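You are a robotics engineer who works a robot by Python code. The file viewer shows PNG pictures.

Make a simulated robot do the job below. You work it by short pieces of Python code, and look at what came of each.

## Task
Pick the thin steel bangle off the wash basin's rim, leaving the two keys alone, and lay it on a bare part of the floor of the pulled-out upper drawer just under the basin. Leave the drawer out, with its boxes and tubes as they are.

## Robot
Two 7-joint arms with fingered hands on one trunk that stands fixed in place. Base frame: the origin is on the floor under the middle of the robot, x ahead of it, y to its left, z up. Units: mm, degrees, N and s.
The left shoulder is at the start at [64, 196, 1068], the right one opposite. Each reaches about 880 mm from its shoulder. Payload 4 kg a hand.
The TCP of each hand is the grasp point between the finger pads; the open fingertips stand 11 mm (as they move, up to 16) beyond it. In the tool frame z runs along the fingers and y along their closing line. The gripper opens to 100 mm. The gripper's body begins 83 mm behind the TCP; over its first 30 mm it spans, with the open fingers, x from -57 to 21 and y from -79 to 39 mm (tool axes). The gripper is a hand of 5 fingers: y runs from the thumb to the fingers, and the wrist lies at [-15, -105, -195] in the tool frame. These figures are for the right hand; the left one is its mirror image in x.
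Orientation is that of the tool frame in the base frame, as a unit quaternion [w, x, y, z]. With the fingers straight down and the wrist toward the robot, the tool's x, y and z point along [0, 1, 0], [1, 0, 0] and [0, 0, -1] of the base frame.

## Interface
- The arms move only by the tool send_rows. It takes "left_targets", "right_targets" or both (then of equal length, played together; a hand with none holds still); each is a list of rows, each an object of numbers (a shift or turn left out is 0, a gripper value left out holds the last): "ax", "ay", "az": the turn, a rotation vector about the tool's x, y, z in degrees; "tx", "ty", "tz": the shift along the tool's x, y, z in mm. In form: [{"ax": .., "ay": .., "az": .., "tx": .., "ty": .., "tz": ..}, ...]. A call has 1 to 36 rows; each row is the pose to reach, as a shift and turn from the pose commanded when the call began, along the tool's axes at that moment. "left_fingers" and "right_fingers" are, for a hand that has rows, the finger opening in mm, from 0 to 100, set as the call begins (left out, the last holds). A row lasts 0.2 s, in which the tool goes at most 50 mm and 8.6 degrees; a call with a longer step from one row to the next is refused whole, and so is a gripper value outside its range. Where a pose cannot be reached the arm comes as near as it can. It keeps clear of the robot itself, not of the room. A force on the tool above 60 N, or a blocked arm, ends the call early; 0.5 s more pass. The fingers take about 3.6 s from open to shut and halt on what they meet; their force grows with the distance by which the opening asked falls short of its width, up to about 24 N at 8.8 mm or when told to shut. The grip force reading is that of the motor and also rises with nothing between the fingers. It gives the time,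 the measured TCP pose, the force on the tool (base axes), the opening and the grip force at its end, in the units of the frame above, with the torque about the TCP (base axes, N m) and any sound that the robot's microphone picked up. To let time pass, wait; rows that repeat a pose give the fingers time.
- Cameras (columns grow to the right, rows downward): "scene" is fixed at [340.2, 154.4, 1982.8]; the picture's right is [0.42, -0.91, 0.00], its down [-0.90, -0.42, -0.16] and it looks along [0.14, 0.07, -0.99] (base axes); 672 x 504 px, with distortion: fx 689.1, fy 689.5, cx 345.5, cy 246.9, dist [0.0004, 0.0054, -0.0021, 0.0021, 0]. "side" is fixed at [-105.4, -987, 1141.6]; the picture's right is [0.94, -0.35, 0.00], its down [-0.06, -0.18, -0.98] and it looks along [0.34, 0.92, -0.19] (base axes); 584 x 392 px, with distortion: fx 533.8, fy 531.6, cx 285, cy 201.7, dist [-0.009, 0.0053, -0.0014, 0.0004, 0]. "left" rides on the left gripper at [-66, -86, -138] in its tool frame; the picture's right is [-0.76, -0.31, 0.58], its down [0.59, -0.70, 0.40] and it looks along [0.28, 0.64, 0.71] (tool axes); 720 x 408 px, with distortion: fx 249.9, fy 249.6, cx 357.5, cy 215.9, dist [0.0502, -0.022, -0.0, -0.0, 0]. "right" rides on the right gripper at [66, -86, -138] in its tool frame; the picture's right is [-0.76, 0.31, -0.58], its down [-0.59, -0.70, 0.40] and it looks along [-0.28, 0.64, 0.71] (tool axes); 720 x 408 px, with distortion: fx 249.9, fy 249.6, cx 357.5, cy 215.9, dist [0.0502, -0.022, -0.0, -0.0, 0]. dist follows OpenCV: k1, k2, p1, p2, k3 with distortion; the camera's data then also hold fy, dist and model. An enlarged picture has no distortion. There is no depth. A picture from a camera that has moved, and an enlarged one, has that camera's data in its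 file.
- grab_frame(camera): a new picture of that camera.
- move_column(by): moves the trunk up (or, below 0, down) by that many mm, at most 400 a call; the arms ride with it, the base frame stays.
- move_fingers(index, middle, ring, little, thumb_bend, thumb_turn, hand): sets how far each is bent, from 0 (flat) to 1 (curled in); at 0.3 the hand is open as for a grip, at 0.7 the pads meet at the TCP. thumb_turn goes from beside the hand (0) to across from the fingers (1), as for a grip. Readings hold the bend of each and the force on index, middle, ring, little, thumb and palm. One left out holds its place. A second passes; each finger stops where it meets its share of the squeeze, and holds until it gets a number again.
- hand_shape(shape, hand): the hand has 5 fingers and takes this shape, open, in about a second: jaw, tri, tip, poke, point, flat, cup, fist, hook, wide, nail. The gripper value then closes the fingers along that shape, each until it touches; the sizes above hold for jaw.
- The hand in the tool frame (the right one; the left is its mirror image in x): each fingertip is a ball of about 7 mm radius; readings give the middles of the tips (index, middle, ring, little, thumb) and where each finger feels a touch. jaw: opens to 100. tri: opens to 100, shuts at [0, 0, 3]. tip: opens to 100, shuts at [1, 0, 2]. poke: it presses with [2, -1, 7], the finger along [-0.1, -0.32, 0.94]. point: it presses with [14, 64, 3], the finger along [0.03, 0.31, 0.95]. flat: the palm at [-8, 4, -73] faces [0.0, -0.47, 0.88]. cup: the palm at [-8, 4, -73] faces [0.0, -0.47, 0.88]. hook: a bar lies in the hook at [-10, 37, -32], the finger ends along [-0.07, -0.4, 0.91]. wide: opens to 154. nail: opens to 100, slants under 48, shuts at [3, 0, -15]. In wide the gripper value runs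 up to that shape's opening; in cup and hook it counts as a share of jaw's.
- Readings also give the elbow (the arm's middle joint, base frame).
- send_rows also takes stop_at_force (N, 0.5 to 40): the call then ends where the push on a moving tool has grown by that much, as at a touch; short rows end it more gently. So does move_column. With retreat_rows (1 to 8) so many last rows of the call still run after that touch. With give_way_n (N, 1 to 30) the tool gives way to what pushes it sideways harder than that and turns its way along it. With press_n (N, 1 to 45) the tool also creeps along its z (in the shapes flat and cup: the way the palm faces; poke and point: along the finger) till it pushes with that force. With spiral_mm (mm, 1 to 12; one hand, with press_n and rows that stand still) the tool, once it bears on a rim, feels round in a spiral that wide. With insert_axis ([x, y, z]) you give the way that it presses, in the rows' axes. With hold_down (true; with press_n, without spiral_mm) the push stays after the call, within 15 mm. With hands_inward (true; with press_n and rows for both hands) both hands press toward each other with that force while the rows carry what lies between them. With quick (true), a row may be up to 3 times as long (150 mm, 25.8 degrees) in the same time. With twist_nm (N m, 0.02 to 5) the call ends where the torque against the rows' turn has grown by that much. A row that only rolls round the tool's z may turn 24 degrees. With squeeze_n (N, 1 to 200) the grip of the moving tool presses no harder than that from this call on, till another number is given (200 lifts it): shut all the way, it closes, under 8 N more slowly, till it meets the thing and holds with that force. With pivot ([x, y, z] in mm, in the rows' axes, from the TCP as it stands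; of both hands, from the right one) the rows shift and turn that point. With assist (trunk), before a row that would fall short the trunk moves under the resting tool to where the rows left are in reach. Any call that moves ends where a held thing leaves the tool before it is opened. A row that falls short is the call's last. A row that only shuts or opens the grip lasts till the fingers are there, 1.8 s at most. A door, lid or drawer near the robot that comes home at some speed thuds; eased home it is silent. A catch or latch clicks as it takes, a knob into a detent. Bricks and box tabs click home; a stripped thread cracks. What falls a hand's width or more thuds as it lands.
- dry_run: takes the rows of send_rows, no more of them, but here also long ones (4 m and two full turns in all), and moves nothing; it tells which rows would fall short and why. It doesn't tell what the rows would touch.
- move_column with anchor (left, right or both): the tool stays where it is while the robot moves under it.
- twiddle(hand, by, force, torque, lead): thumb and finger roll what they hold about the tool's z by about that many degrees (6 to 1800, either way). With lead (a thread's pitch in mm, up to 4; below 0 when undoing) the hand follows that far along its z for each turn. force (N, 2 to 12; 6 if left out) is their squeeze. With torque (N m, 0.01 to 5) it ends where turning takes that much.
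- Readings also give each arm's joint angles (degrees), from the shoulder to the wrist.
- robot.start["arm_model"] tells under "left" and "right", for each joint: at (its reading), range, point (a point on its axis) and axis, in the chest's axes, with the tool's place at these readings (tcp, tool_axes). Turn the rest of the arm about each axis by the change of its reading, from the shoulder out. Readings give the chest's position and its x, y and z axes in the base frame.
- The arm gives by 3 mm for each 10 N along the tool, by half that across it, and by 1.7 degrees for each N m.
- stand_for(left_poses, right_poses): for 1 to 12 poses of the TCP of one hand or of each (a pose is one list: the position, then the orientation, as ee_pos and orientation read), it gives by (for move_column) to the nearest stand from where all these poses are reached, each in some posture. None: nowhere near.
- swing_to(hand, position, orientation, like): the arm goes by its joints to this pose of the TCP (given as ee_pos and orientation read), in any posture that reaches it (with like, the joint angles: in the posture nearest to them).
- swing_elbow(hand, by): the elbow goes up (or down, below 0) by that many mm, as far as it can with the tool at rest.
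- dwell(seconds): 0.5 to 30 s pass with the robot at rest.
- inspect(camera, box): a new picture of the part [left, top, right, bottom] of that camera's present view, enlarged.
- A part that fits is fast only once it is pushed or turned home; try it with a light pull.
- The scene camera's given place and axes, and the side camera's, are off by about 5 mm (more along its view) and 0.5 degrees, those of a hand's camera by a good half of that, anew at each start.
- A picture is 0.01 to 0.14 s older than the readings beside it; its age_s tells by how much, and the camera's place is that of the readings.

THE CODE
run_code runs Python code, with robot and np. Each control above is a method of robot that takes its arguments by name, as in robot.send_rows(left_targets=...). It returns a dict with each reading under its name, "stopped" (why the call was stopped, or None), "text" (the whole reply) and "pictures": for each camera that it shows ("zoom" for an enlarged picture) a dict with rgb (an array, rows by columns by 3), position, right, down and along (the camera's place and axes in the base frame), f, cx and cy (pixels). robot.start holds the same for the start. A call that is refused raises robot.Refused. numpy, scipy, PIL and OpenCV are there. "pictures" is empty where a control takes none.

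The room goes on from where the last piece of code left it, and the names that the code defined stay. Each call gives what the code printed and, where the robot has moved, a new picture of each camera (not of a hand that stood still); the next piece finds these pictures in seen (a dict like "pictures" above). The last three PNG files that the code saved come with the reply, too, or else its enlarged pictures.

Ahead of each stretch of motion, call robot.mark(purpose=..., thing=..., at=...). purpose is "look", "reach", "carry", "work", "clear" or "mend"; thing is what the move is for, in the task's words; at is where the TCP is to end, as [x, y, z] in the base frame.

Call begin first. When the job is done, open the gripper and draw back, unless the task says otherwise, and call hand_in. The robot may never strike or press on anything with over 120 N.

Request:
begin()

```text
The code runs in /workdir/runs/start0.
t: 0.0
left_ee_pos: [498.0, 377.3, 1174.6]
left_orientation: [0.0, 0.707, 0.707, 0.0]
left_ft_force: [1.2, -0.5, 0.4]
left_moment: [-0.02, 0.01, 0.02]
left_grip_width: 100.0
left_finger_force: 0.1
left_shape: jaw
left_bend: [0.3, 0.3, 0.3, 0.3, 0.3, 0.98]
left_finger forces: [0.0, 0.0, 0.0, 0.1, 0.1, 0.0]
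left_fingertips: [[-5.9, 54.7, -0.5], [11.4, 56.4, 3.7], [27.8, 58.4, 0.0], [42.9, 53.3, -21.9], [0.1, -57.7, 2.8]]
left_joint angles: [101.7, 60.3, -35.2, 95.9, 75.1, -115.2, 24.4]
left_elbow: [248.8, 485.4, 1102.1]
right_ee_pos: [644.2, -62.0, 1174.7]
right_orientation: [0.0, 0.707, 0.707, 0.0]
right_ft_force: [0.9, 0.1, 0.0]
right_moment: [0.03, -0.03, -0.02]
right_grip_width: 99.8
right_finger_force: 0.0
right_shape: jaw
right_bend: [0.3, 0.3, 0.3, 0.3, 0.3, 0.98]
right_finger forces: [0.0, 0.0, 0.0, 0.0, 0.0, 0.0]
right_fingertips: [[5.7, 55.3, -0.3], [-10.6, 57.5, 4.0], [-27.7, 57.3, 0.1], [-42.8, 53.2, -20.5], [-0.5, -57.8, 2.8]]
right_joint angles: [104.4, 8.7, -37.3, 70.5, 39.9, -115.2, 34.7]
right_elbow: [401.5, -230.5, 1123.2]
trunk travel left (down, up): [-267.0, 479.0]
chest position: [45.3, 0.5, 1070.7]
chest axes: [[0.9888, -0.0004, -0.1495], [0.0004, 1.0, -0.0001], [0.1495, 0.0001, 0.9888]]
at 0 s; pictures: scene, right, left, side
```

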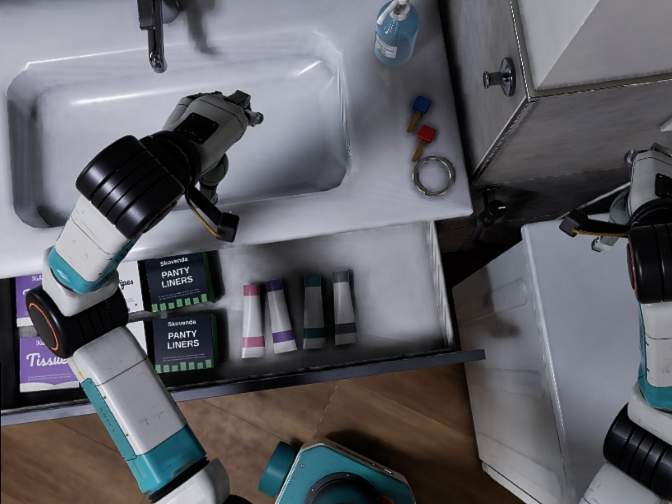

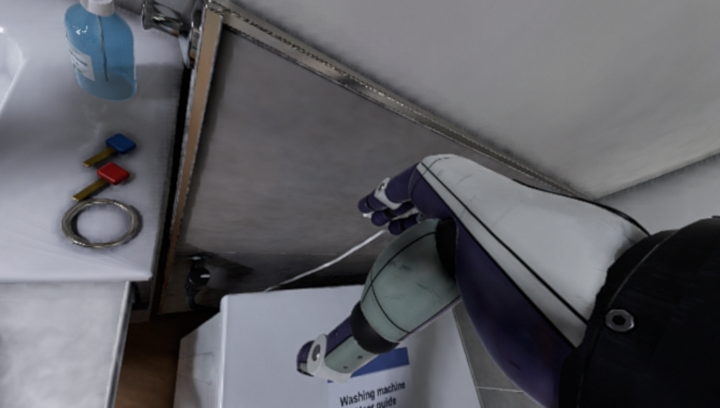

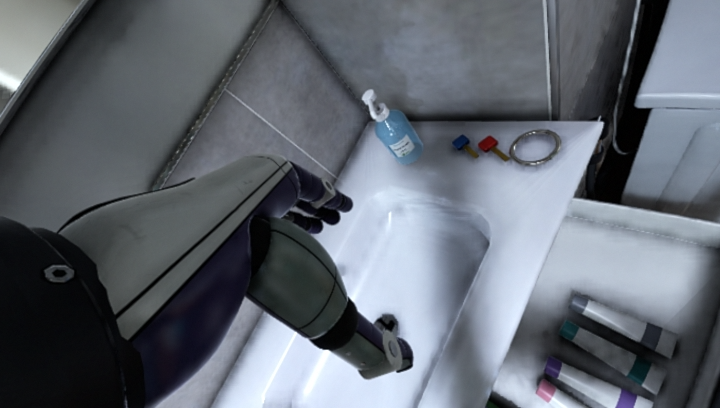

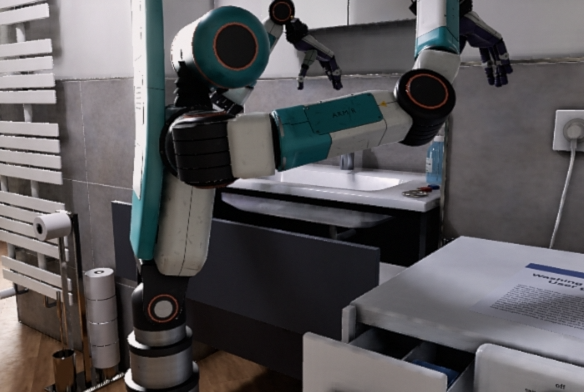

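```python
import cv2, json
from PIL import Image
S=robot.start
print(S.keys())
for k,p in S['pictures'].items():
    print(k,{a:(b if a!='rgb' else b.shape) for a,b in p.items()})
print(json.dumps(S['arm_model'],default=str))
z1=robot.inspect(camera='scene',box=[380,80,492,220])
z2=robot.inspect(camera='right',box=[30,120,190,290])
z3=robot.inspect(camera='left',box=[440,100,620,200])
for z in (z1,z2,z3):
    p=z['pictures']['zoom'];print({a:(b if a!='rgb' else b.shape) for a,b in p.items()})
```

```text
dict_keys(['stopped', 'text', 't', 'left_ee_pos', 'left_orientation', 'left_ft_force', 'left_moment', 'left_grip_width', 'left_finger_force', 'left_shape', 'left_bend', 'left_finger forces', 'left_fingertips', 'left_joint angles', 'left_elbow', 'right_ee_pos', 'right_orientation', 'right_ft_force', 'right_moment', 'right_grip_width', 'right_finger_force', 'right_shape', 'right_bend', 'right_finger forces', 'right_fingertips', 'right_joint angles', 'right_elbow', 'trunk travel left (down, up)', 'chest position', 'chest axes', 'pictures', 'arm_model'])
scene {'position': array([ 340.2,  154.4, 1982.8]), 'right': array([ 0.4203, -0.9074,  0.    ]), 'down': array([-0.8962, -0.4151, -0.1565]), 'along': array([ 0.142 ,  0.0658, -0.9877]), 'f': 689.1, 'cx': 345.5, 'cy': 246.9, 'fy': 689.5, 'dist': array([ 0.0004,  0.0054, -0.0021,  0.0021,  0.    ]), 'model': 'radial', 'age_s': 0.126, 'rgb': (504, 672, 3)}
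right {'position': array([ 556.3,    4.1, 1313.2]), 'right': array([ 0.3056, -0.7574,  0.577 ]), 'down': array([-0.7039, -0.5878, -0.3988]), 'along': array([ 0.6413, -0.2843, -0.7127]), 'f': 249.9, 'cx': 357.5, 'cy': 215.9, 'fy': 249.6, 'dist': array([ 0.0502, -0.022 , -0.    , -0.    ,  0.    ]), 'model': 'radial', 'age_s': 0.025, 'rgb': (408, 720, 3)}
left {'position': array([ 411. ,  311.4, 1312.6]), 'right': array([-0.3074, -0.7566, -0.577 ]), 'down': array([-0.7028,  0.5893, -0.3984]), 'along': array([ 0.6416,  0.2831, -0.7129]), 'f': 249.9, 'cx': 357.5, 'cy': 215.9, 'fy': 249.6, 'dist': array([ 0.0502, -0.022 , -0.    , -0.    ,  0.    ]), 'model': 'radial', 'age_s': 0.033, 'rgb': (408, 720, 3)}
side {'position': array([-105.4, -987. , 1141.6]), 'right': array([ 0.9384, -0.3456,  0.    ]), 'down': array([-0.0648, -0.176 , -0.9823]), 'along': array([ 0.3395,  0.9217, -0.1875]), 'f': 533.8, 'cx': 285.0, 'cy': 201.7, 'fy': 531.6, 'dist': array([-0.009 ,  0.0053, -0.0014,  0.0004,  0.    ]), 'model': 'radial', 'age_s': 0.083, 'rgb': (392, 584, 3)}
{"left": {"at": [101.66, 60.29, -35.21, 95.94, 75.05, -115.17, 24.41], "range": [[-66.0, 170.0], [-23.0, 147.0], [-147.0, 147.0], [2.0, 144.0], [-164.0, 164.0], [-115.0, 115.0], [-172.0, 172.0]], "point": [[19.5, 125.1, 0.3], [19.5, 196.1, 0.3], [69.4, 285.5, 10.6], [195.9, 485.4, 62.2], [239.3, 472.9, 157.9], [298.0, 392.3, 348.9], [337.3, 392.2, 310.4]], "axis": [[0.0, -1.0, -0.0001], [-0.2026, -0.0001, 0.9793], [-0.4854, -0.8685, -0.1005], [0.8117, -0.4049, -0.4209], [-0.2728, 0.3742, -0.8863], [-0.2895, -0.9105, -0.2953], [-0.7143, 0.0002, 0.6998]], "slides": [false, false, false, false, false, false, false], "tcp": [431.2, 377.2, 171.8], "tool_axes": [[0.0004, 1.0, 0.0001], [0.9888, -0.0004, 0.1494], [0.1494, 0.0001, -0.9888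]]}, "right": {"at": [104.35, 8.68, -37.34, 70.49, 39.91, -115.17, 34.66], "range": [[-66.0, 170.0], [-23.0, 147.0], [-147.0, 147.0], [2.0, 144.0], [-164.0, 164.0], [-115.0, 115.0], [-172.0, 172.0]], "point": [[19.5, -125.3, 0.2], [19.5, -196.3, 0.2], [118.1, -211.9, 25.5], [344.8, -229.9, 108.6], [395.4, -188.1, 191.7], [442.2, -77.3, 370.3], [481.4, -77.3, 331.9]], "axis": [[0.0, -1.0, -0.0001], [0.2483, 0.0001, -0.9687], [0.9576, -0.1509, 0.2455], [-0.2668, -0.7861, 0.5576], [0.2172, 0.5147, 0.8294], [0.3978, -0.8226, 0.4063], [0.7144, -0.0001, -0.6997]], "slides": [false, false, false, false, false, false, false], "tcp": [575.3, -62.3, 193.3], "tool_axes": [[0.0002, 1.0, 0.0], [0.9888, -0.0002, 0.1495], [0.1495, 0.0, -0.9888]]}}
{'position': array([ 340.2,  154.4, 1982.8]), 'right': array([ 0.4203, -0.9074,  0.    ]), 'down': array([-0.8962, -0.4151, -0.1565]), 'along': array([ 0.142 ,  0.0658, -0.9877]), 'f': 2494.6, 'cx': 9.0, 'cy': 602.6, 'age_s': 0.126, 'rgb': (506, 672, 3)}
{'position': array([ 556.3,    4.1, 1313.2]), 'right': array([ 0.3056, -0.7574,  0.577 ]), 'down': array([-0.7039, -0.5878, -0.3988]), 'along': array([ 0.6413, -0.2843, -0.7127]), 'f': 615.8, 'cx': 958.0, 'cy': 232.1, 'age_s': 0.025, 'rgb': (411, 720, 3)}
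{'position': array([ 411. ,  311.4, 1312.6]), 'right': array([-0.3074, -0.7566, -0.577 ]), 'down': array([-0.7028,  0.5893, -0.3984]), 'along': array([ 0.6416,  0.2831, -0.7129]), 'f': 1034.6, 'cx': -337.0, 'cy': 474.5, 'age_s': 0.033, 'rgb': (411, 720, 3)}
at 0 s; pictures: 002_zoom.png, 003_zoom.png, 004_zoom.png
```

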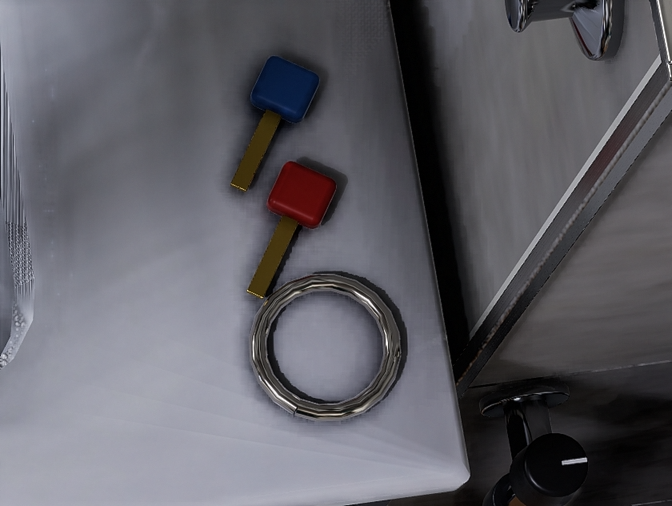

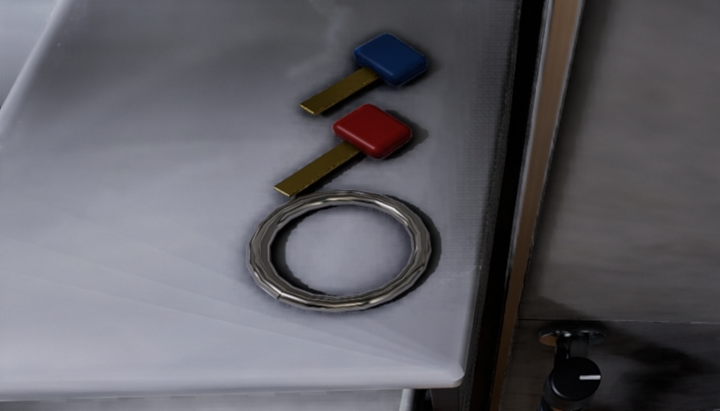

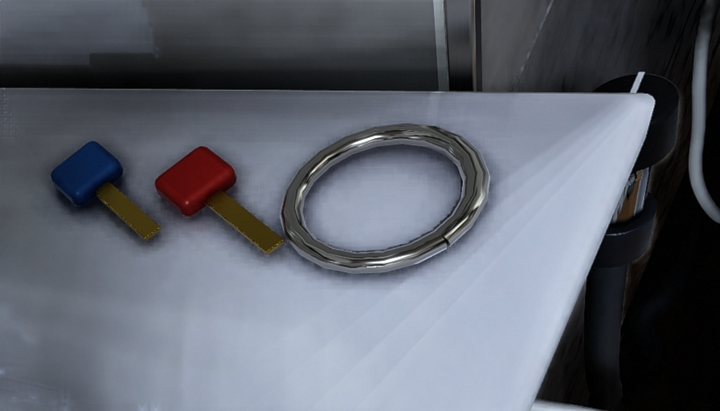

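```python
def ray(p,u,v):
    if 'dist' in p:
        K=np.array([[p['f'],0,p['cx']],[0,p['fy'],p['cy']],[0,0,1.]])
        x,y=cv2.undistortPoints(np.array([[[u,v]]],float),K,np.array(p['dist'],float))[0,0]
    else:
        x=(u-p['cx'])/p['f'];y=(v-p['cy'])/p['f']
    d=x*p['right']+y*p['down']+p['along']
    return np.array(p['position'],float),d/np.linalg.norm(d)
def tri(*obs):
    A=np.zeros((3,3));b=np.zeros(3);rs=[ray(*o) for o in obs]
    for o,d in rs:
        M=np.eye(3)-np.outer(d,d);A+=M;b+=M@o
    X=np.linalg.solve(A,b)
    return X.round(1),[round(float(np.linalg.norm(np.cross(X-o,d))),1) for o,d in rs]
def onz(p,u,v,z):
    o,d=ray(p,u,v);return o+d*(z-o[2])/d[2]
def proj(p,X):
    q=np.array(X,float)-p['position'];x=q@p['right']/(q@p['along']);y=q@p['down']/(q@p['along'])
    if 'dist' in p:
        k1,k2,p1,p2,k3=p['dist'];r=x*x+y*y;s=1+k1*r+k2*r*r
        x,y=x*s+2*p1*x*y+p2*(r+2*x*x),y*s+p1*(r+2*y*y)+2*p2*x*y
    return np.array([p['cx']+p['f']*x,p['cy']+p.get('fy',p['f'])*y])
a,b,c=[z['pictures']['zoom'] for z in (z1,z2,z3)]
pts={'ring':((326,347),(339,251),(385,198)),'red':((302,193),(372,128),(195,177)),'blue':((285,88),(390,56),(87,170)),'redtip':((256,294),(283,191),(274,247)),'bluetip':((239,187),(308,110),(151,234)),'corner':((466,483),(461,380),(652,97)),'seam':((296,411),(279,296),(446,241))}
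for k,(A,B,C) in pts.items():
    print(k,tri((a,*A),(b,*B),(c,*C)),tri((b,*B),(c,*C)))
z4=robot.inspect(camera='scene',box=[290,190,510,400])
z5=robot.inspect(camera='left',box=[480,170,720,408])
z6=robot.inspect(camera='side',box=[330,130,510,310])
```

```text
ring (array([657. , 147.9, 905.9]), [1.9, 3.1, 2.2]) (array([656.1, 148.6, 906.1]), [2.5, 2.5])
red (array([717.6, 186.1, 909.2]), [1.2, 2.3, 2.4]) (array([717.3, 186.7, 909.2]), [2.3, 2.3])
blue (array([759.3, 213. , 908.9]), [1.4, 2.3, 2.2]) (array([758.9, 213.7, 908.9]), [2.1, 2.1])
redtip (array([668. , 186.1, 904.8]), [1.3, 2.2, 2.7]) (array([668. , 186.8, 904.6]), [2.4, 2.4])
bluetip (array([710.2, 213.3, 904. ]), [1.4, 2.8, 3.1]) (array([710.1, 214.1, 903.8]), [2.9, 2.9])
corner (array([632.3,  66. , 895.6]), [1.7, 2.2, 3.9]) (array([633. ,  66.4, 895.7]), [3.1, 3.1])
seam (array([626.2, 148.1, 906.4]), [1.1, 2.2, 2.7]) (array([626.2, 148.7, 906.4]), [2.4, 2.4])
at 0 s; pictures: 005_zoom.png, 006_zoom.png, 007_zoom.png
```

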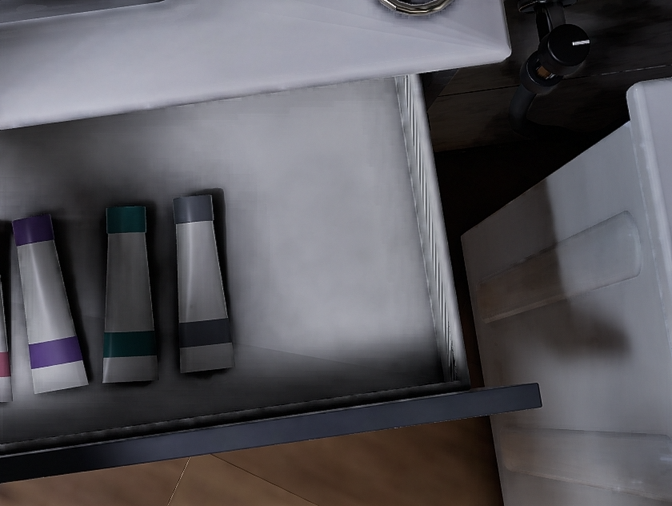

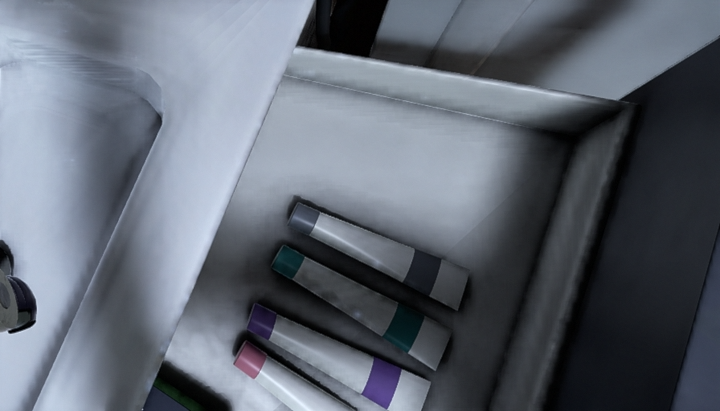

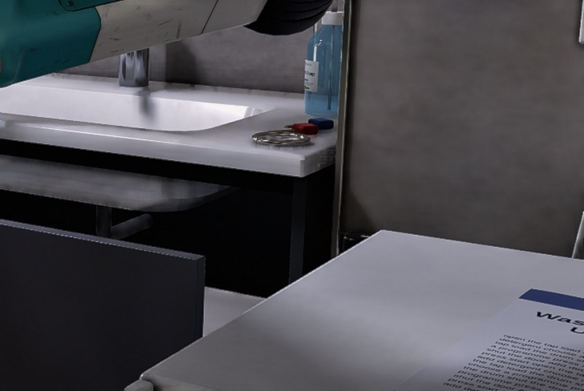

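```python
d,e,f=[z['pictures']['zoom'] for z in (z4,z5,z6)]
for k,(A,B) in {'greyL':((181,374),(457,310)),'greyR':((232,370),(468,272)),'greenL':((103,382),(436,370)),'greenR':((157,380),(450,332)),'greycap':((193,208),(303,219)),'corner top':((468,385),(634,103))}.items():
    print(k,tri((d,*A),(e,*B)))
print('front corner',tri((d,537,384),(f,206,256)),tri((d,541,406),(f,198,259)))
print('ring',tri((a,326,347),(f,281,138)), proj(f,[657,148,906]))
print('washer corner',tri((d,630,85),(f,381,230)))
for nm,(p,P) in {'a':(a,[(250,345),(402,349),(326,273),(326,421),(268,345),(384,349),(326,291),(326,403)]),'b':(b,[(248,255),(432,245),(340,190),(340,312)])}.items():
    print(nm,[onz(p,*q,906).round(1) for q in P])
print('basin front',[onz(d,*q,895).round(0) for q in [(0,128),(250,94),(506,60)]])
print('basin right',[onz(a,*q,900).round(0) for q in [(388,0),(466,470)]])
z7=robot.inspect(camera='right',box=[0,250,240,408])
z8=robot.inspect(camera='scene',box=[405,148,461,204])
z9=robot.inspect(camera='side',box=[390,170,450,215])
```

```text
greyL (array([353.3, 179.6, 620.9]), [3.1, 3.1])
greyR (array([374.9, 143.3, 607.6]), [3.9, 3.9])
greenL (array([320.3, 233.7, 628. ]), [2.7, 2.7])
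greenR (array([339.8, 196. , 605.3]), [2.1, 2.1])
greycap (array([477.8, 228.3, 636.7]), [1.7, 1.7])
corner top (array([438.6, -23.5, 702.1]), [4.1, 4.1])
front corner (array([447.9, -48.6, 838.2]), [3.5, 3.5]) (array([435.1, -56.6, 838.7]), [3.1, 3.1])
ring (array([659.6, 145.6, 908.6]), [2.1, 2.1]) [276.13543157 140.33135095]
washer corner (array([667.3, -27.3, 838.5]), [4.4, 4.4])
a [array([645.2, 177.7, 906. ]), array([671.9, 115.7, 906. ]), array([689.6, 160.3, 906. ]), array([627.7, 133.1, 906. ]), array([648.5, 170.4, 906. ]), array([668.5, 122.9, 906. ]), array([682., 157., 906.]), array([635.2, 136.4, 906. ])]
b [array([633.1, 169.9, 906. ]), array([678.9, 121.6, 906. ]), array([679.5, 170.3, 906. ]), array([630. , 125.2, 906. ])]
basin front [array([445., 353., 895.]), array([535., 212., 895.]), array([628.,  66., 895.])]
basin right [array([822., 187., 900.]), array([635.,  68., 900.])]
at 0 s; pictures: 008_zoom.png, 009_zoom.png, 010_zoom.png
```

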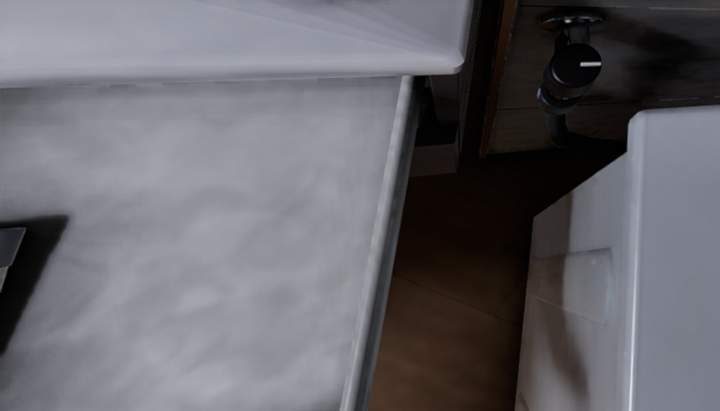

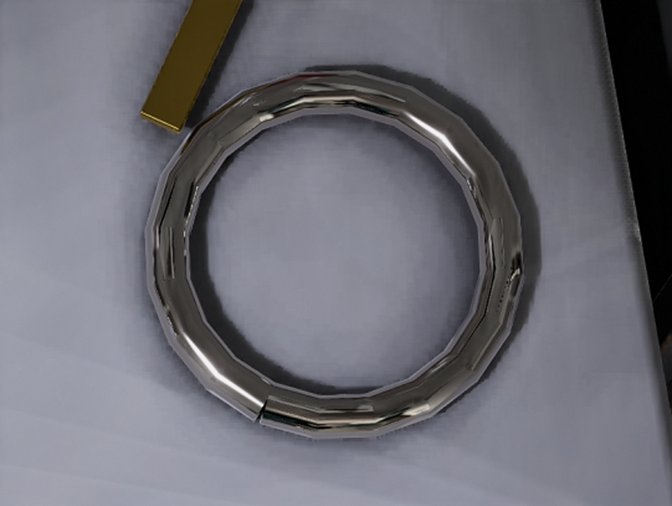

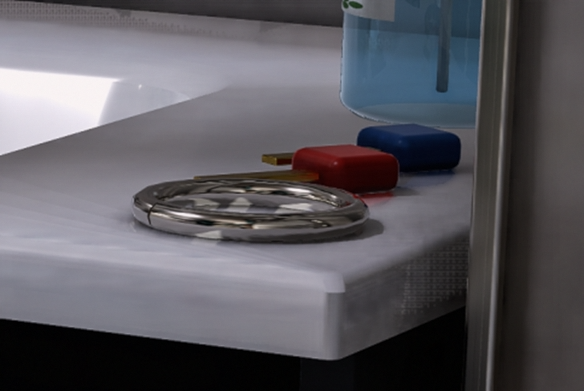

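```python
from scipy.spatial.transform import Rotation as Rot, Slerp
th=np.radians(32.5);U=np.array([np.cos(th),np.sin(th),0]);V=np.array([-np.sin(th),np.cos(th),0]);Z=np.array([0,0,1.])
def uv(X): X=np.array(X,float);return np.array([X@U,X@V,X[2]]).round(1)
def xy(u,v,z): return u*U+v*V+z*Z
def lineint(p,q,p2,l1,l2):
    o,dd=ray(p,*q);o2,d1=ray(p2,*l1);_,d2=ray(p2,*l2);n=np.cross(d1,d2)
    return o+dd*((o2-o)@n)/(dd@n)
g=z7['pictures']['zoom'];P=S['pictures']
print('floor/wall',[uv(lineint(e,q,g,(399,77),(339,410))) for q in [(283,77),(430,108),(577,139)]])
print('wall top',[uv(lineint(e,q,g,(403,77),(341,410))) for q in [(297,52),(622,103)]])
print('grey cap corner',tri((d,211,195),(g,25,228),(e,298,203)))
X=tri((P['scene'],533,95),(P['right'],214,5));print('prewall top corner',X,uv(X[0]))
print('prewall corner low',uv(lineint(f,(340,150),P['scene'],(470,183),(533,97))))
X=tri((P['scene'],487,80),(P['right'],147,13));print('hook',X,uv(X[0]))
def Rtool(yaw):
    y=np.array([np.cos(np.radians(yaw)),np.sin(np.radians(yaw)),0]);z=-Z;return np.column_stack([np.cross(y,z),y,z])
def q2R(q): return Rot.from_quat([q[1],q[2],q[3],q[0]]).as_matrix()
def R2q(R): q=Rot.from_matrix(R).as_quat();return [float(q[3]),*map(float,q[:3])]
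def rows(p0,R0,poses):
    out=[]
    for p,R in poses:
        t=R0.T@(np.array(p)-p0);r=Rot.from_matrix(R0.T@R).as_rotvec(degrees=True)
        out.append(dict(tx=float(t[0]),ty=float(t[1]),tz=float(t[2]),ax=float(r[0]),ay=float(r[1]),az=float(r[2])))
    return out
p0=np.array(S['left_ee_pos']);R0=q2R(S['left_orientation'])
C=np.array([657,148,905.])
for yaw in (-30,-57.5):
    R=Rtool(yaw);G=C-30*R[:,1]
    pl=xy(468,-135,612)
    r=robot.dry_run(left_targets=rows(p0,R0,[(G+[0,0,60],R),(G-[0,0,10],R),(G+[0,0,60],R),(xy(468,-135,960),Rtool(-57.5)),(pl,Rtool(-57.5))]))
    print(yaw,r)
    print(robot.stand_for(left_poses=[[*G,*R2q(R)],[*pl,*R2q(Rtool(-57.5))]])['text'])
```

```text
floor/wall [array([ 601.1, -238.2,  634.1]), array([ 464.5, -240.4,  635.2]), array([ 366.8, -242. ,  635.9])]
wall top [array([ 589.6, -246.1,  702.9]), array([ 369.4, -249.2,  716.2])]
grey cap corner (array([493. , 219.2, 637.7]), [1.1, 2.4, 3.3])
prewall top corner (array([ 699.9,   85.5, 1219.2]), [3.6, 3.6]) [ 636.2 -303.9 1219.2]
prewall corner low [ 634.  -305.2  903.2]
hook (array([ 719.5,  138.8, 1166.3]), [2.8, 2.8]) [ 681.4 -269.5 1166.3]
-30 {'stopped': None, 'text': 'every row is in reach\nleft fingertips at the last pose, as now bent (base frame): [[491.0, 88.0, 613.0], [506.0, 95.0, 609.0], [521.0, 104.0, 613.0], [531.0, 116.0, 634.0], [435.0, 187.0, 610.0]]', 'every row is in reach': '', 'left fingertips at the last pose, as now bent (base frame)': [[491.0, 88.0, 613.0], [506.0, 95.0, 609.0], [521.0, 104.0, 613.0], [531.0, 116.0, 634.0], [435.0, 187.0, 610.0]], 'pictures': {}}
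by: 0.0
-57.5 {'stopped': None, 'text': 'every row is in reach\nleft fingertips at the last pose, as now bent (base frame): [[491.0, 88.0, 613.0], [506.0, 95.0, 609.0], [521.0, 104.0, 613.0], [531.0, 116.0, 634.0], [435.0, 187.0, 610.0]]', 'every row is in reach': '', 'left fingertips at the last pose, as now bent (base frame)': [[491.0, 88.0, 613.0], [506.0, 95.0, 609.0], [521.0, 104.0, 613.0], [531.0, 116.0, 634.0], [435.0, 187.0, 610.0]], 'pictures': {}}
by: -100.0
at 0 s; pictures: scene, side
```

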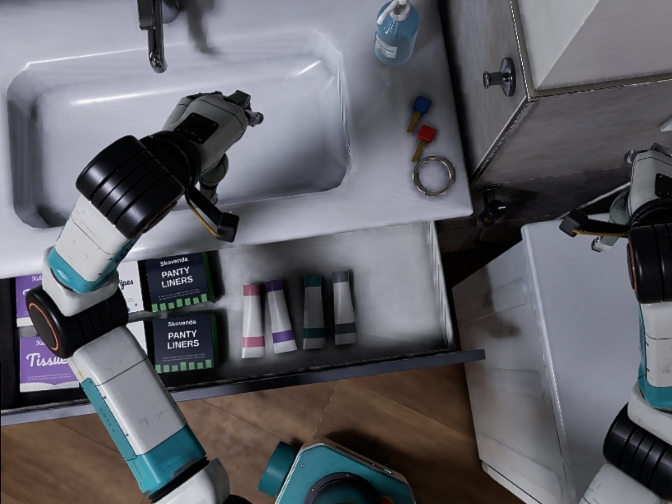

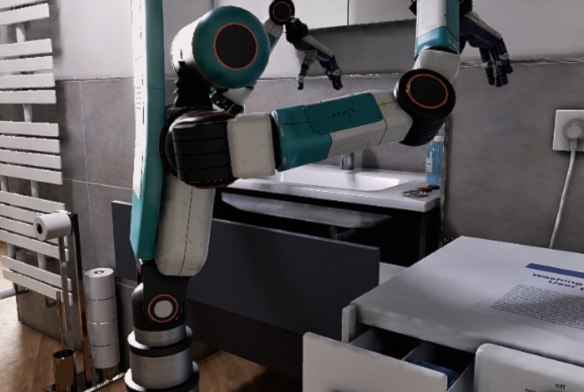

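```python
from scipy.optimize import least_squares
M=S['arm_model']['left']
def fk(q,st):
    R=np.eye(3);t=np.zeros(3);pts=[];axs=[]
    for i in range(7):
        p=np.array(M['point'][i]);ax=np.array(M['axis'][i])
        pts.append(R@p+t);axs.append(R@ax)
        Ri=Rot.from_rotvec(ax*np.radians(q[i]-M['at'][i])).as_matrix()
        t=t+R@(p-Ri@p);R=R@Ri
    Cx=np.array(st['chest axes']).T;cp=np.array(st['chest position'])
    return [Cx@p+cp for p in pts],Cx@(R@np.array(M['tcp'])+t)+cp,Cx@R@np.array(M['tool_axes']).T,[Cx@x for x in axs]
print(fk(M['at'],S)[:3])
def boxd(X,lo,hi):
    x=uv(X);return np.linalg.norm(np.maximum(0,np.maximum(np.array(lo)-x,x-np.array(hi))))
front=([333,-283,560],[352,600,839]);basin=([565,-284,870],[1050,600,902])
def clear(pts):
    seg=[pts[3]+(pts[4]-pts[3])*s for s in np.linspace(0,1,6)]+[pts[4]+(pts[5]-pts[4])*s for s in np.linspace(0,1,15)]
    return round(min(boxd(x,*front) for x in seg)),round(min(boxd(x,*basin) for x in seg))
def ik(p,R,ez,q0,st=S):
    def F(q):
        pts,t,Rt,_=fk(q,st)
        return np.r_[t-p,300*Rot.from_matrix(R.T@Rt).as_rotvec(),0.05*(pts[3][2]-ez)]
    lo,hi=np.array(M['range']).T
    s=least_squares(F,np.clip(q0,lo+1,hi-1),bounds=(lo,hi));return s.x,np.linalg.norm(s.fun[:6])
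for nm,p,R in [('pick',C-30*Rtool(-35)[:,1]-10*Z,Rtool(-35)),('over',xy(462,-135,960),Rtool(-57.5)),('place',xy(462,-135,612),Rtool(-57.5))]:
    for ez in (850,900,950,1000,1050,1100,1150,1200):
        q,er=ik(p,R,ez,M['at']);pts=fk(q,S)[0]
        print(nm,ez,q.round(0),round(er,1),'elbow',uv(pts[3]),'wrist',uv(pts[5]),clear(pts))
robot.inspect(camera='scene',box=[20,60,290,300])
robot.inspect(camera='side',box=[240,0,380,110])
```

```text
([array([  64.67649,  125.59223, 1068.06888]), array([  64.70489,  196.59223, 1068.06178]), array([ 115.62162,  285.9733 , 1070.77743]), array([ 248.49898,  485.82786, 1102.86777]), array([ 305.71505,  473.32007, 1191.00888]), array([ 392.27987,  392.71569, 1371.10209]), array([ 425.38392,  392.59612, 1327.15795])], array([ 497.50554,  377.5447 , 1176.07372]), array([[ 8.10470000e-04,  1.00006058e+00, -9.88400000e-05],
       [ 9.99999850e-01, -7.80580000e-04, -5.86400000e-05],
       [-6.09200000e-05, -9.88400000e-05, -1.00006075e+00]]))
pick 850 [  56.    4.    3.   95.   24. -110.  -25.] 0.0 elbow [402.3   4.  858.5] wrist [ 595.7  -97.4 1090. ] (54, 81)
pick 900 [ 60.  28. -24.  95.  52. -93.  -3.] 0.0 elbow [460.6 119.2 900. ] wrist [ 595.8  -97.4 1090. ] (125, 65)
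pick 950 [ 69.  39. -41.  95.  64. -81.   4.] 0.0 elbow [482.  164.8 950. ] wrist [ 595.8  -97.4 1090. ] (171, 86)
pick 1000 [ 80.  46. -59.  95.  73. -71.   8.] 0.0 elbow [ 492.7  189.9 1000. ] wrist [ 595.8  -97.4 1090. ] (214, 119)
pick 1050 [ 93.  49. -78.  95.  80. -61.  11.] 0.0 elbow [ 496.7  202.4 1050. ] wrist [ 595.8  -97.4 1090. ] (256, 159)
pick 1100 [107.  50. -98.  95.  88. -51.  12.] 0.0 elbow [ 495.2  204.4 1100. ] wrist [ 595.8  -97.4 1090. ] (298, 188)
pick 1150 [ 120.   47. -118.   95.   97.  -41.   12.] 0.0 elbow [ 488.4  196.1 1150. ] wrist [ 595.8  -97.4 1090. ] (340, 188)
pick 1200 [ 132.   41. -136.   95.  110.  -31.    7.] 0.0 elbow [ 475.2  175.8 1200. ] wrist [ 595.8  -97.4 1090. ] (350, 188)
over 850 [  55.   27.  -11.  124.   72. -115.    0.] 0.1 elbow [448.4 127.2 879.5] wrist [ 477.1  -29.7 1154.9] (105, 103)
over 900 [  57.   34.  -17.  124.   77. -108.    2.] 0.0 elbow [459.5 159.9 900. ] wrist [ 477.1  -29.7 1155. ] (124, 100)
over 950 [ 64.  46. -29. 124.  84. -94.   5.] 0.0 elbow [473.1 213.7 950. ] wrist [ 477.1  -29.7 1155. ] (164, 104)
over 1000 [ 74.  55. -44. 124.  89. -82.   6.] 0.0 elbow [ 476.9  248.2 1000. ] wrist [ 477.1  -29.7 1155. ] (204, 132)
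over 1050 [ 89.  61. -62. 124.  94. -72.   5.] 0.0 elbow [ 474.5  270.7 1050. ] wrist [ 477.1  -29.7 1155. ] (244, 173)
over 1100 [108.  64. -85. 124.  99. -62.   4.] 0.0 elbow [ 467.4  283.6 1100. ] wrist [ 477.1  -29.7 1155. ] (285, 221)
over 1150 [ 128.   63. -108.  124.  104.  -52.    2.] 0.0 elbow [ 455.8  287.8 1150. ] wrist [ 477.1  -29.7 1155. ] (328, 268)
over 1200 [ 145.   58. -129.  124.  112.  -43.   -2.] 0.0 elbow [ 439.7  283.1 1200. ] wrist [ 477.1  -29.7 1155. ] (340, 268)
place 850 [ 32.  48. -49. 107.  58. -50. -16.] 0.0 elbow [386.3 272.3 850. ] wrist [477.1 -29.7 807. ] (36, 108)
place 900 [ 48.  54. -71. 107.  60. -39.  -7.] 0.0 elbow [426.6 270.5 900. ] wrist [477.1 -29.7 807. ] (96, 104)
place 950 [ 67.  55. -96. 107.  59. -29.   3.] 0.0 elbow [459.5 254.1 950. ] wrist [477.1 -29.7 807. ] (125, 82)
place 1000 [  85.   52. -121.  107.   51.  -19.   21.] 0.0 elbow [ 485.   223.2 1000. ] wrist [477.1 -29.7 807. ] (125, 68)
place 1050 [ 100.   43. -142.  107.   13.  -11.   69.] 0.0 elbow [ 501.4  174.4 1050. ] wrist [477.  -29.8 807.1] (125, 65)
place 1100 [ 103.   40. -147.  107.   -7.  -10.   93.] 0.1 elbow [ 503.6  157.2 1063.3] wrist [477.  -29.8 807.1] (125, 65)
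place 1150 [ 103.   40. -147.  107.   -7.  -10.   92.] 0.2 elbow [ 503.6  157.2 1063.3] wrist [477.  -29.9 807.2] (125, 65)
place 1200 [ 103.   40. -147.  107.   -6.  -10.   92.] 0.3 elbow [ 503.6  157.2 1063.4] wrist [477.1 -29.9 807.3] (125, 65)
at 0 s; pictures: 016_zoom.png, 017_zoom.png
```

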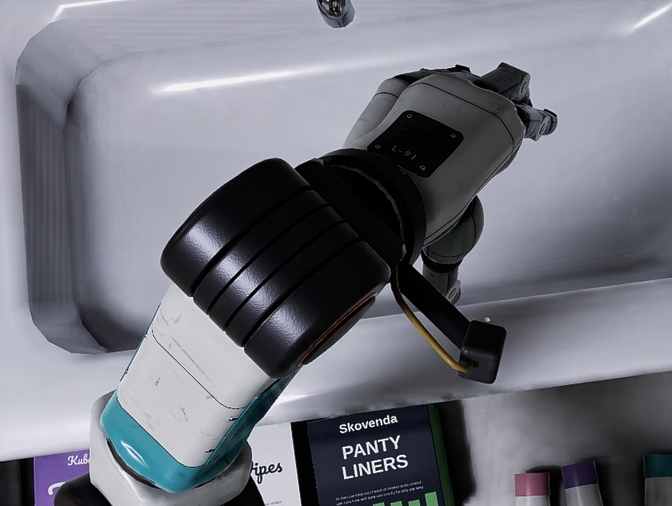

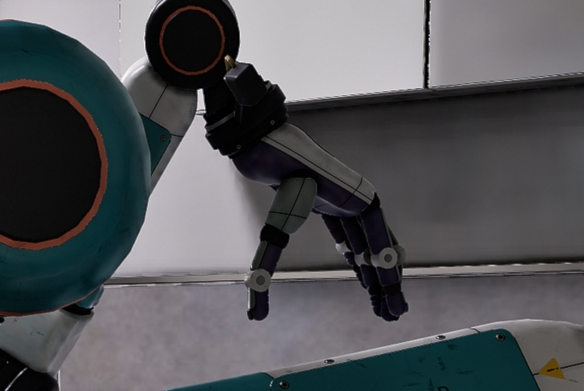

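```python
def ease(n): s=np.arange(1,n+1)/n;return s*s*(3-2*s)
def brief(r):
    print('stopped',r['stopped'])
    for k in r:
        if k.startswith('left_') or k in('t','chest position') or 'sound' in k or 'mean' in k: print(' ',k,r[k])
cmd=[p0.copy(),R0.copy()]
def go(poses,**kw):
    r=robot.send_rows(left_targets=rows(cmd[0],cmd[1],poses),**kw)
    cmd[0],cmd[1]=np.array(poses[-1][0],float),poses[-1][1]
    return r
YAW=-35;Rg=Rtool(YAW)
G=C-30*Rg[:,1]
pre=np.array([G[0],G[1],935.])+3*Rg[:,0]
robot.mark(purpose='reach',thing='steel bangle',at=[float(pre[0]),float(pre[1]),897.])
r=robot.hand_shape(shape='nail',hand='left');brief(r)
ctrl=np.array([pre[0]-15,pre[1]+20,1040.])
poses=[((1-s)**2*p0+2*s*(1-s)*ctrl+s*s*pre,Rtool(YAW*s)) for s in ease(16)]
r=go(poses,left_fingers=20);print(r['text'])
```

```text
stopped None
  t 0.9
  left_ee_pos [498.1, 377.1, 1174.3]
  left_orientation [-0.001, 0.707, 0.707, -0.001]
  left_ft_force [0.3, 0.3, -0.1]
  left_moment [-0.02, 0.01, -0.02]
  left_grip_width 100.0
  left_finger_force 0.1
  left_shape nail
  left_bend [0.3, 0.9, 0.91, 0.92, 0.29, 0.98]
  left_finger forces [0.0, 0.0, 0.0, 0.0, 0.1, 0.1]
  left_fingertips [[-1.3, 54.8, -0.4], [8.5, -11.3, -29.9], [24.6, -15.7, -35.2], [34.7, -14.3, -43.1], [0.1, -57.7, 2.8]]
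  left_joint angles [101.6, 60.3, -35.2, 95.9, 75.0, -115.2, 24.4]
  left_elbow [250.0, 487.0, 1102.6]
  chest position [45.3, 0.5, 1070.7]
t: 5.3
left_ee_pos: [631.7, 167.0, 936.5]
left_orientation: [0.0, 0.888, 0.46, -0.001]
left_ft_force: [0.4, -0.2, 0.7]
left_moment: [-0.01, 0.01, -0.01]
left_grip_width: 20.4
left_finger_force: 0.0
left_shape: nail
left_bend: [0.72, 0.91, 0.94, 0.96, 0.48, 1.0]
left_finger forces: [0.0, 0.0, 0.1, 0.0, 0.0, 0.1]
left_fingertips: [[-3.5, 18.3, -14.3], [8.4, -12.0, -31.7], [24.0, -17.4, -40.8], [33.7, -15.4, -48.9], [-1.7, -17.3, -15.7]]
left_joint angles: [82.8, 44.9, -56.0, 93.6, 74.6, -76.4, 7.7]
left_elbow: [317.4, 420.3, 1013.0]
right_ee_pos: [644.4, -61.6, 1174.6]
right_orientation: [0.0, 0.707, 0.707, -0.001]
right_ft_force: [-0.1, 0.7, 0.0]
right_moment: [0.0, -0.02, -0.03]
right_grip_width: 99.8
right_finger_force: 0.1
right_shape: jaw
right_bend: [0.3, 0.3, 0.3, 0.3, 0.3, 0.98]
right_finger forces: [0.0, 0.0, 0.0, 0.1, 0.1, 0.0]
right_fingertips: [[5.7, 55.3, -0.3], [-10.6, 57.5, 4.0], [-27.7, 57.3, 0.1], [-42.8, 53.2, -20.5], [-0.5, -57.8, 2.8]]
right_joint angles: [104.4, 8.6, -37.3, 70.3, 39.9, -115.0, 34.6]
right_elbow: [403.0, -228.5, 1125.9]
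left joints allow a turn about the tool's z of: [90.0, -170.0]
trunk travel left (down, up): [-267.0, 479.0]
chest position: [44.8, 0.6, 1070.9]
chest axes: [[0.9888, -0.0005, -0.1493], [0.0005, 1.0, -0.0002], [0.1493, 0.0001, 0.9888]]
at 5 s; pictures: scene, left, side
```

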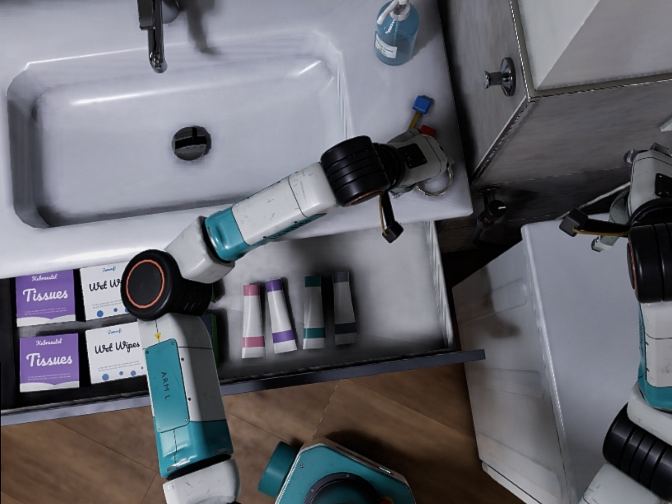

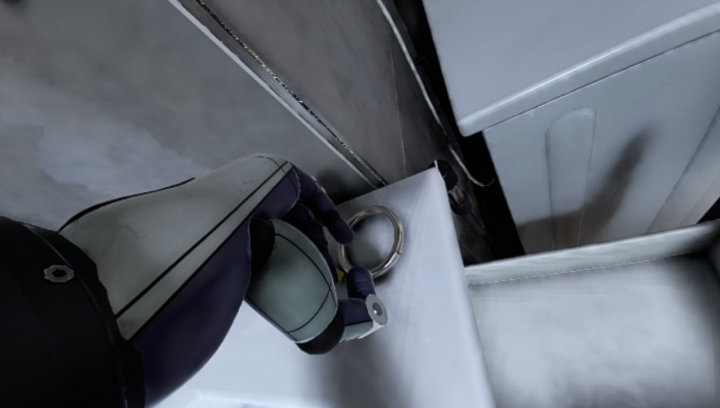

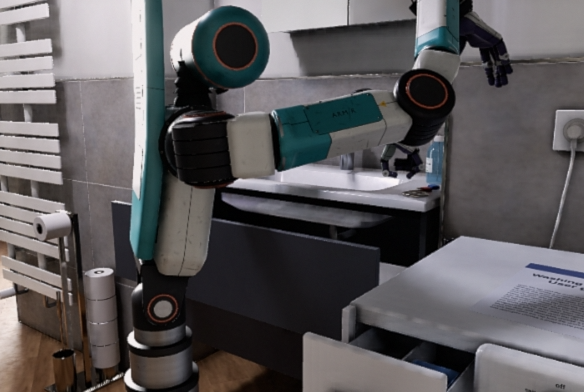

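```python
st1=r
h=robot.inspect(camera='left',box=[300,185,440,335])['pictures']['zoom']
i_=robot.inspect(camera='right',box=[0,120,170,290])['pictures']['zoom']
j=robot.inspect(camera='side',box=[375,140,455,210])['pictures']['zoom']
def tips(st): return np.array(st['left_ee_pos'])+np.array(st['left_fingertips'])@q2R(st['left_orientation']).T
T=tips(st1);print(T.round(1))
for p in (h,i_,j): print([proj(p,x).round(0) for x in (T[0],T[4],C,G,[626.2,148.1,906.4])])
```

```text
[[644.7 153.6 950.8]
 [626.8 180.8 968.2]
 [631.4 196.7 977.3]
 [638.6 203.5 985.4]
 [616.6 175.6 952.2]]
[array([291., 132.]), array([326., 256.]), array([363., 156.]), array([399., 236.]), array([439., 188.])]
[array([357., 220.]), array([230., 234.]), array([410., 247.]), array([325., 263.]), array([349., 291.])]
[array([254., 207.]), array([174., 201.]), array([280., 308.]), array([212., 305.]), array([221., 309.])]
at 5 s; pictures: 021_zoom.png, 022_zoom.png, 023_zoom.png
```

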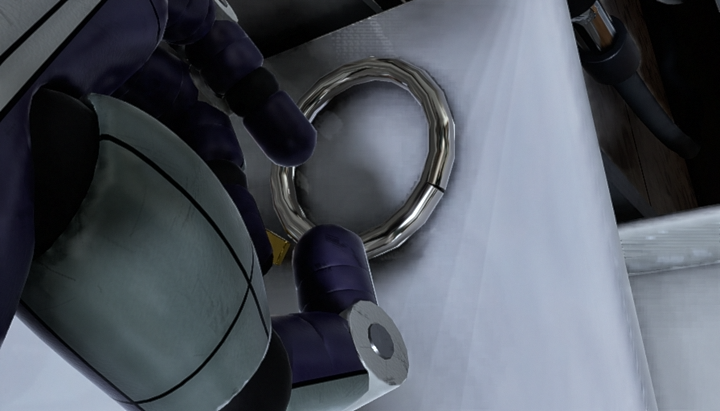

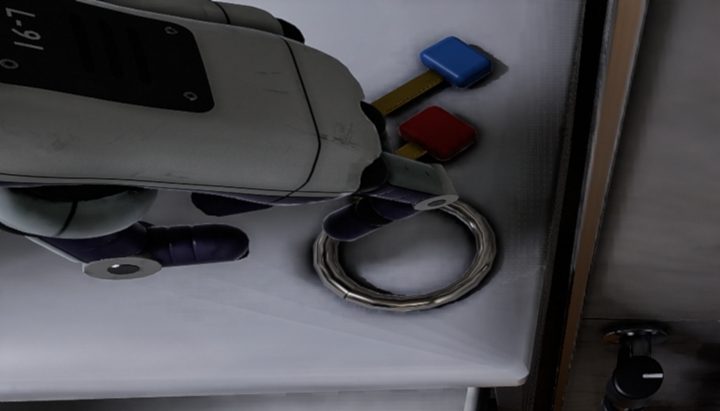

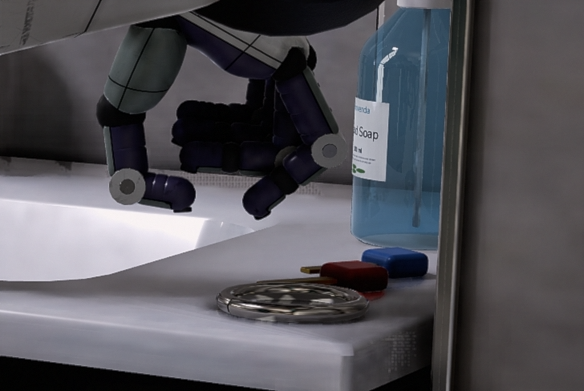

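```python
print('index',tri((h,292,140),(i_,345,224),(j,259,202)),T[0])
print('thumb',tri((h,326,256),(i_,229,243),(j,179,194)),T[4])
print('seam',tri((h,438,187),(i_,346,295),(j,229,305)))
print('ring',tri((h,363,158),(i_,405,251),(j,293,302)))
# circle fit to the outer outline in both hand cameras
obs=[(h,[(372,57),(420,68),(448,103),(456,140),(447,187),(418,231),(385,254),(272,185),(282,228),(335,69)]),(i_,[(313,255),(322,281),(350,302),(400,311),(450,301),(483,277),(496,245),(480,213)])]
def F(x):
    out=[]
    an=np.linspace(0,2*np.pi,720);ring=x[:3]+x[3]*np.c_[np.cos(an),np.sin(an),0*an]
    for p,L in obs:
        for q in L:
            o,dd=ray(p,*q);out.append(np.linalg.norm(np.cross(ring-o,dd),axis=1).min()-3.8)
    return out
s=least_squares(F,[657,148,905,29],diff_step=1e-4);print(s.x,np.round(s.fun,1))
```

```text
index (array([643.1, 154.1, 952.3]), [1.8, 2.6, 4.0]) [644.65458589 153.59764584 950.78935294]
thumb (array([615. , 173.2, 955. ]), [2.2, 2.0, 2.5]) [616.6158593  175.6055127  952.21890106]
seam (array([626.2, 146.9, 907.9]), [1.2, 2.2, 2.9])
ring (array([657.1, 146.8, 906.5]), [2.4, 3.4, 5.3])
[657.06351144 148.02567653 906.95274758  29.79433333] [-0.5 -1.  -1.3 -1.1 -0.8 -0.5 -0.4  0.1  0.9 -0.1 -0.6  0.5  1.3  1.5
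  1.5  0.7  0.3 -0.8]
at 5 s; pictures: none, as the robot has not moved
```

```python
tg=cmd[0]+np.array([1.5,0.5,0]);tg[2]=899
s0=cmd[0].copy()
r=go([(s0+(tg-s0)*s,Rg) for s in ease(5)],stop_at_force=4);brief(r)
if r['stopped'] is None:
    r=robot.send_rows(left_targets=[{'tz':0}]*3,press_n=3);print(r['text'][:900])
print(tips(r).round(1))
h2=robot.inspect(camera='left',box=[300,185,440,335])['pictures']['zoom']
i2=robot.inspect(camera='right',box=[0,150,170,290])['pictures']['zoom']
j2=robot.inspect(camera='side',box=[375,155,455,210])['pictures']['zoom']
```

```text
stopped None
  t 7.8
  left_ee_pos [634.0, 168.2, 900.0]
  left_orientation [-0.001, 0.888, 0.459, -0.001]
  left_ft_force [0.2, 0.0, 1.0]
  left_moment [-0.02, 0.02, -0.01]
  left_grip_width 20.4
  left_finger_force 0.1
  left_shape nail
  left_bend [0.72, 0.91, 0.94, 0.96, 0.48, 1.0]
  left_finger forces [0.1, 0.0, 0.0, 0.1, 0.1, 0.1]
  left_fingertips [[-3.5, 18.3, -14.3], [8.4, -12.0, -31.7], [24.0, -17.4, -40.8], [33.7, -15.4, -48.9], [-1.7, -17.3, -15.7]]
  left_joint angles [79.0, 45.3, -56.7, 93.9, 72.5, -72.9, 7.0]
  left_elbow [317.9, 419.9, 998.8]
  chest position [45.4, 0.5, 1070.9]
t: 8.9
left_ee_pos: [633.7, 166.9, 897.3]
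left_orientation: [-0.001, 0.888, 0.459, -0.001]
left_ft_force: [0.8, 0.3, -0.7]
left_mean force: [0.13, -0.02, -0.27]
left_moment: [0.01, -0.03, 0.03]
left_grip_width: 20.4
left_finger_force: 0.0
left_shape: nail
left_bend: [0.72, 0.91, 0.94, 0.96, 0.48, 1.0]
left_finger forces: [0.0, 0.0, 0.0, 0.0, 0.0, 0.1]
left_fingertips: [[-3.5, 18.3, -14.3], [8.4, -12.0, -31.7], [24.0, -17.4, -40.8], [33.7, -15.4, -48.9], [-1.7, -17.3, -15.7]]
left_joint angles: [78.6, 45.2, -56.8, 93.9, 72.3, -72.5, 7.0]
left_elbow: [313.3, 421.2, 997.5]
right_ee_pos: [643.9, -62.0, 1174.6]
right_orientation: [0.0, 0.707, 0.707, -0.001]
right_ft_force: [0.6, 0.2, -0.6]
right_mean force: [0.13, -0.24, -0.19]
right_moment: [-0.02, -0.01, 0.01]
right_grip_width: 99.8
right_finger_force: 0.1
right_shape: jaw
right_bend: [0.3, 0.3, 0.3, 0.3, 0.3, 0.98]
right_finger forces: [0.
[[646.6 153.4 911.6]
 [628.9 180.7 929. ]
 [633.5 196.5 938.1]
 [640.8 203.3 946.2]
 [618.6 175.5 913. ]]
at 9 s; pictures: scene, left, side, 026_zoom.png, 027_zoom.png, 028_zoom.png
```

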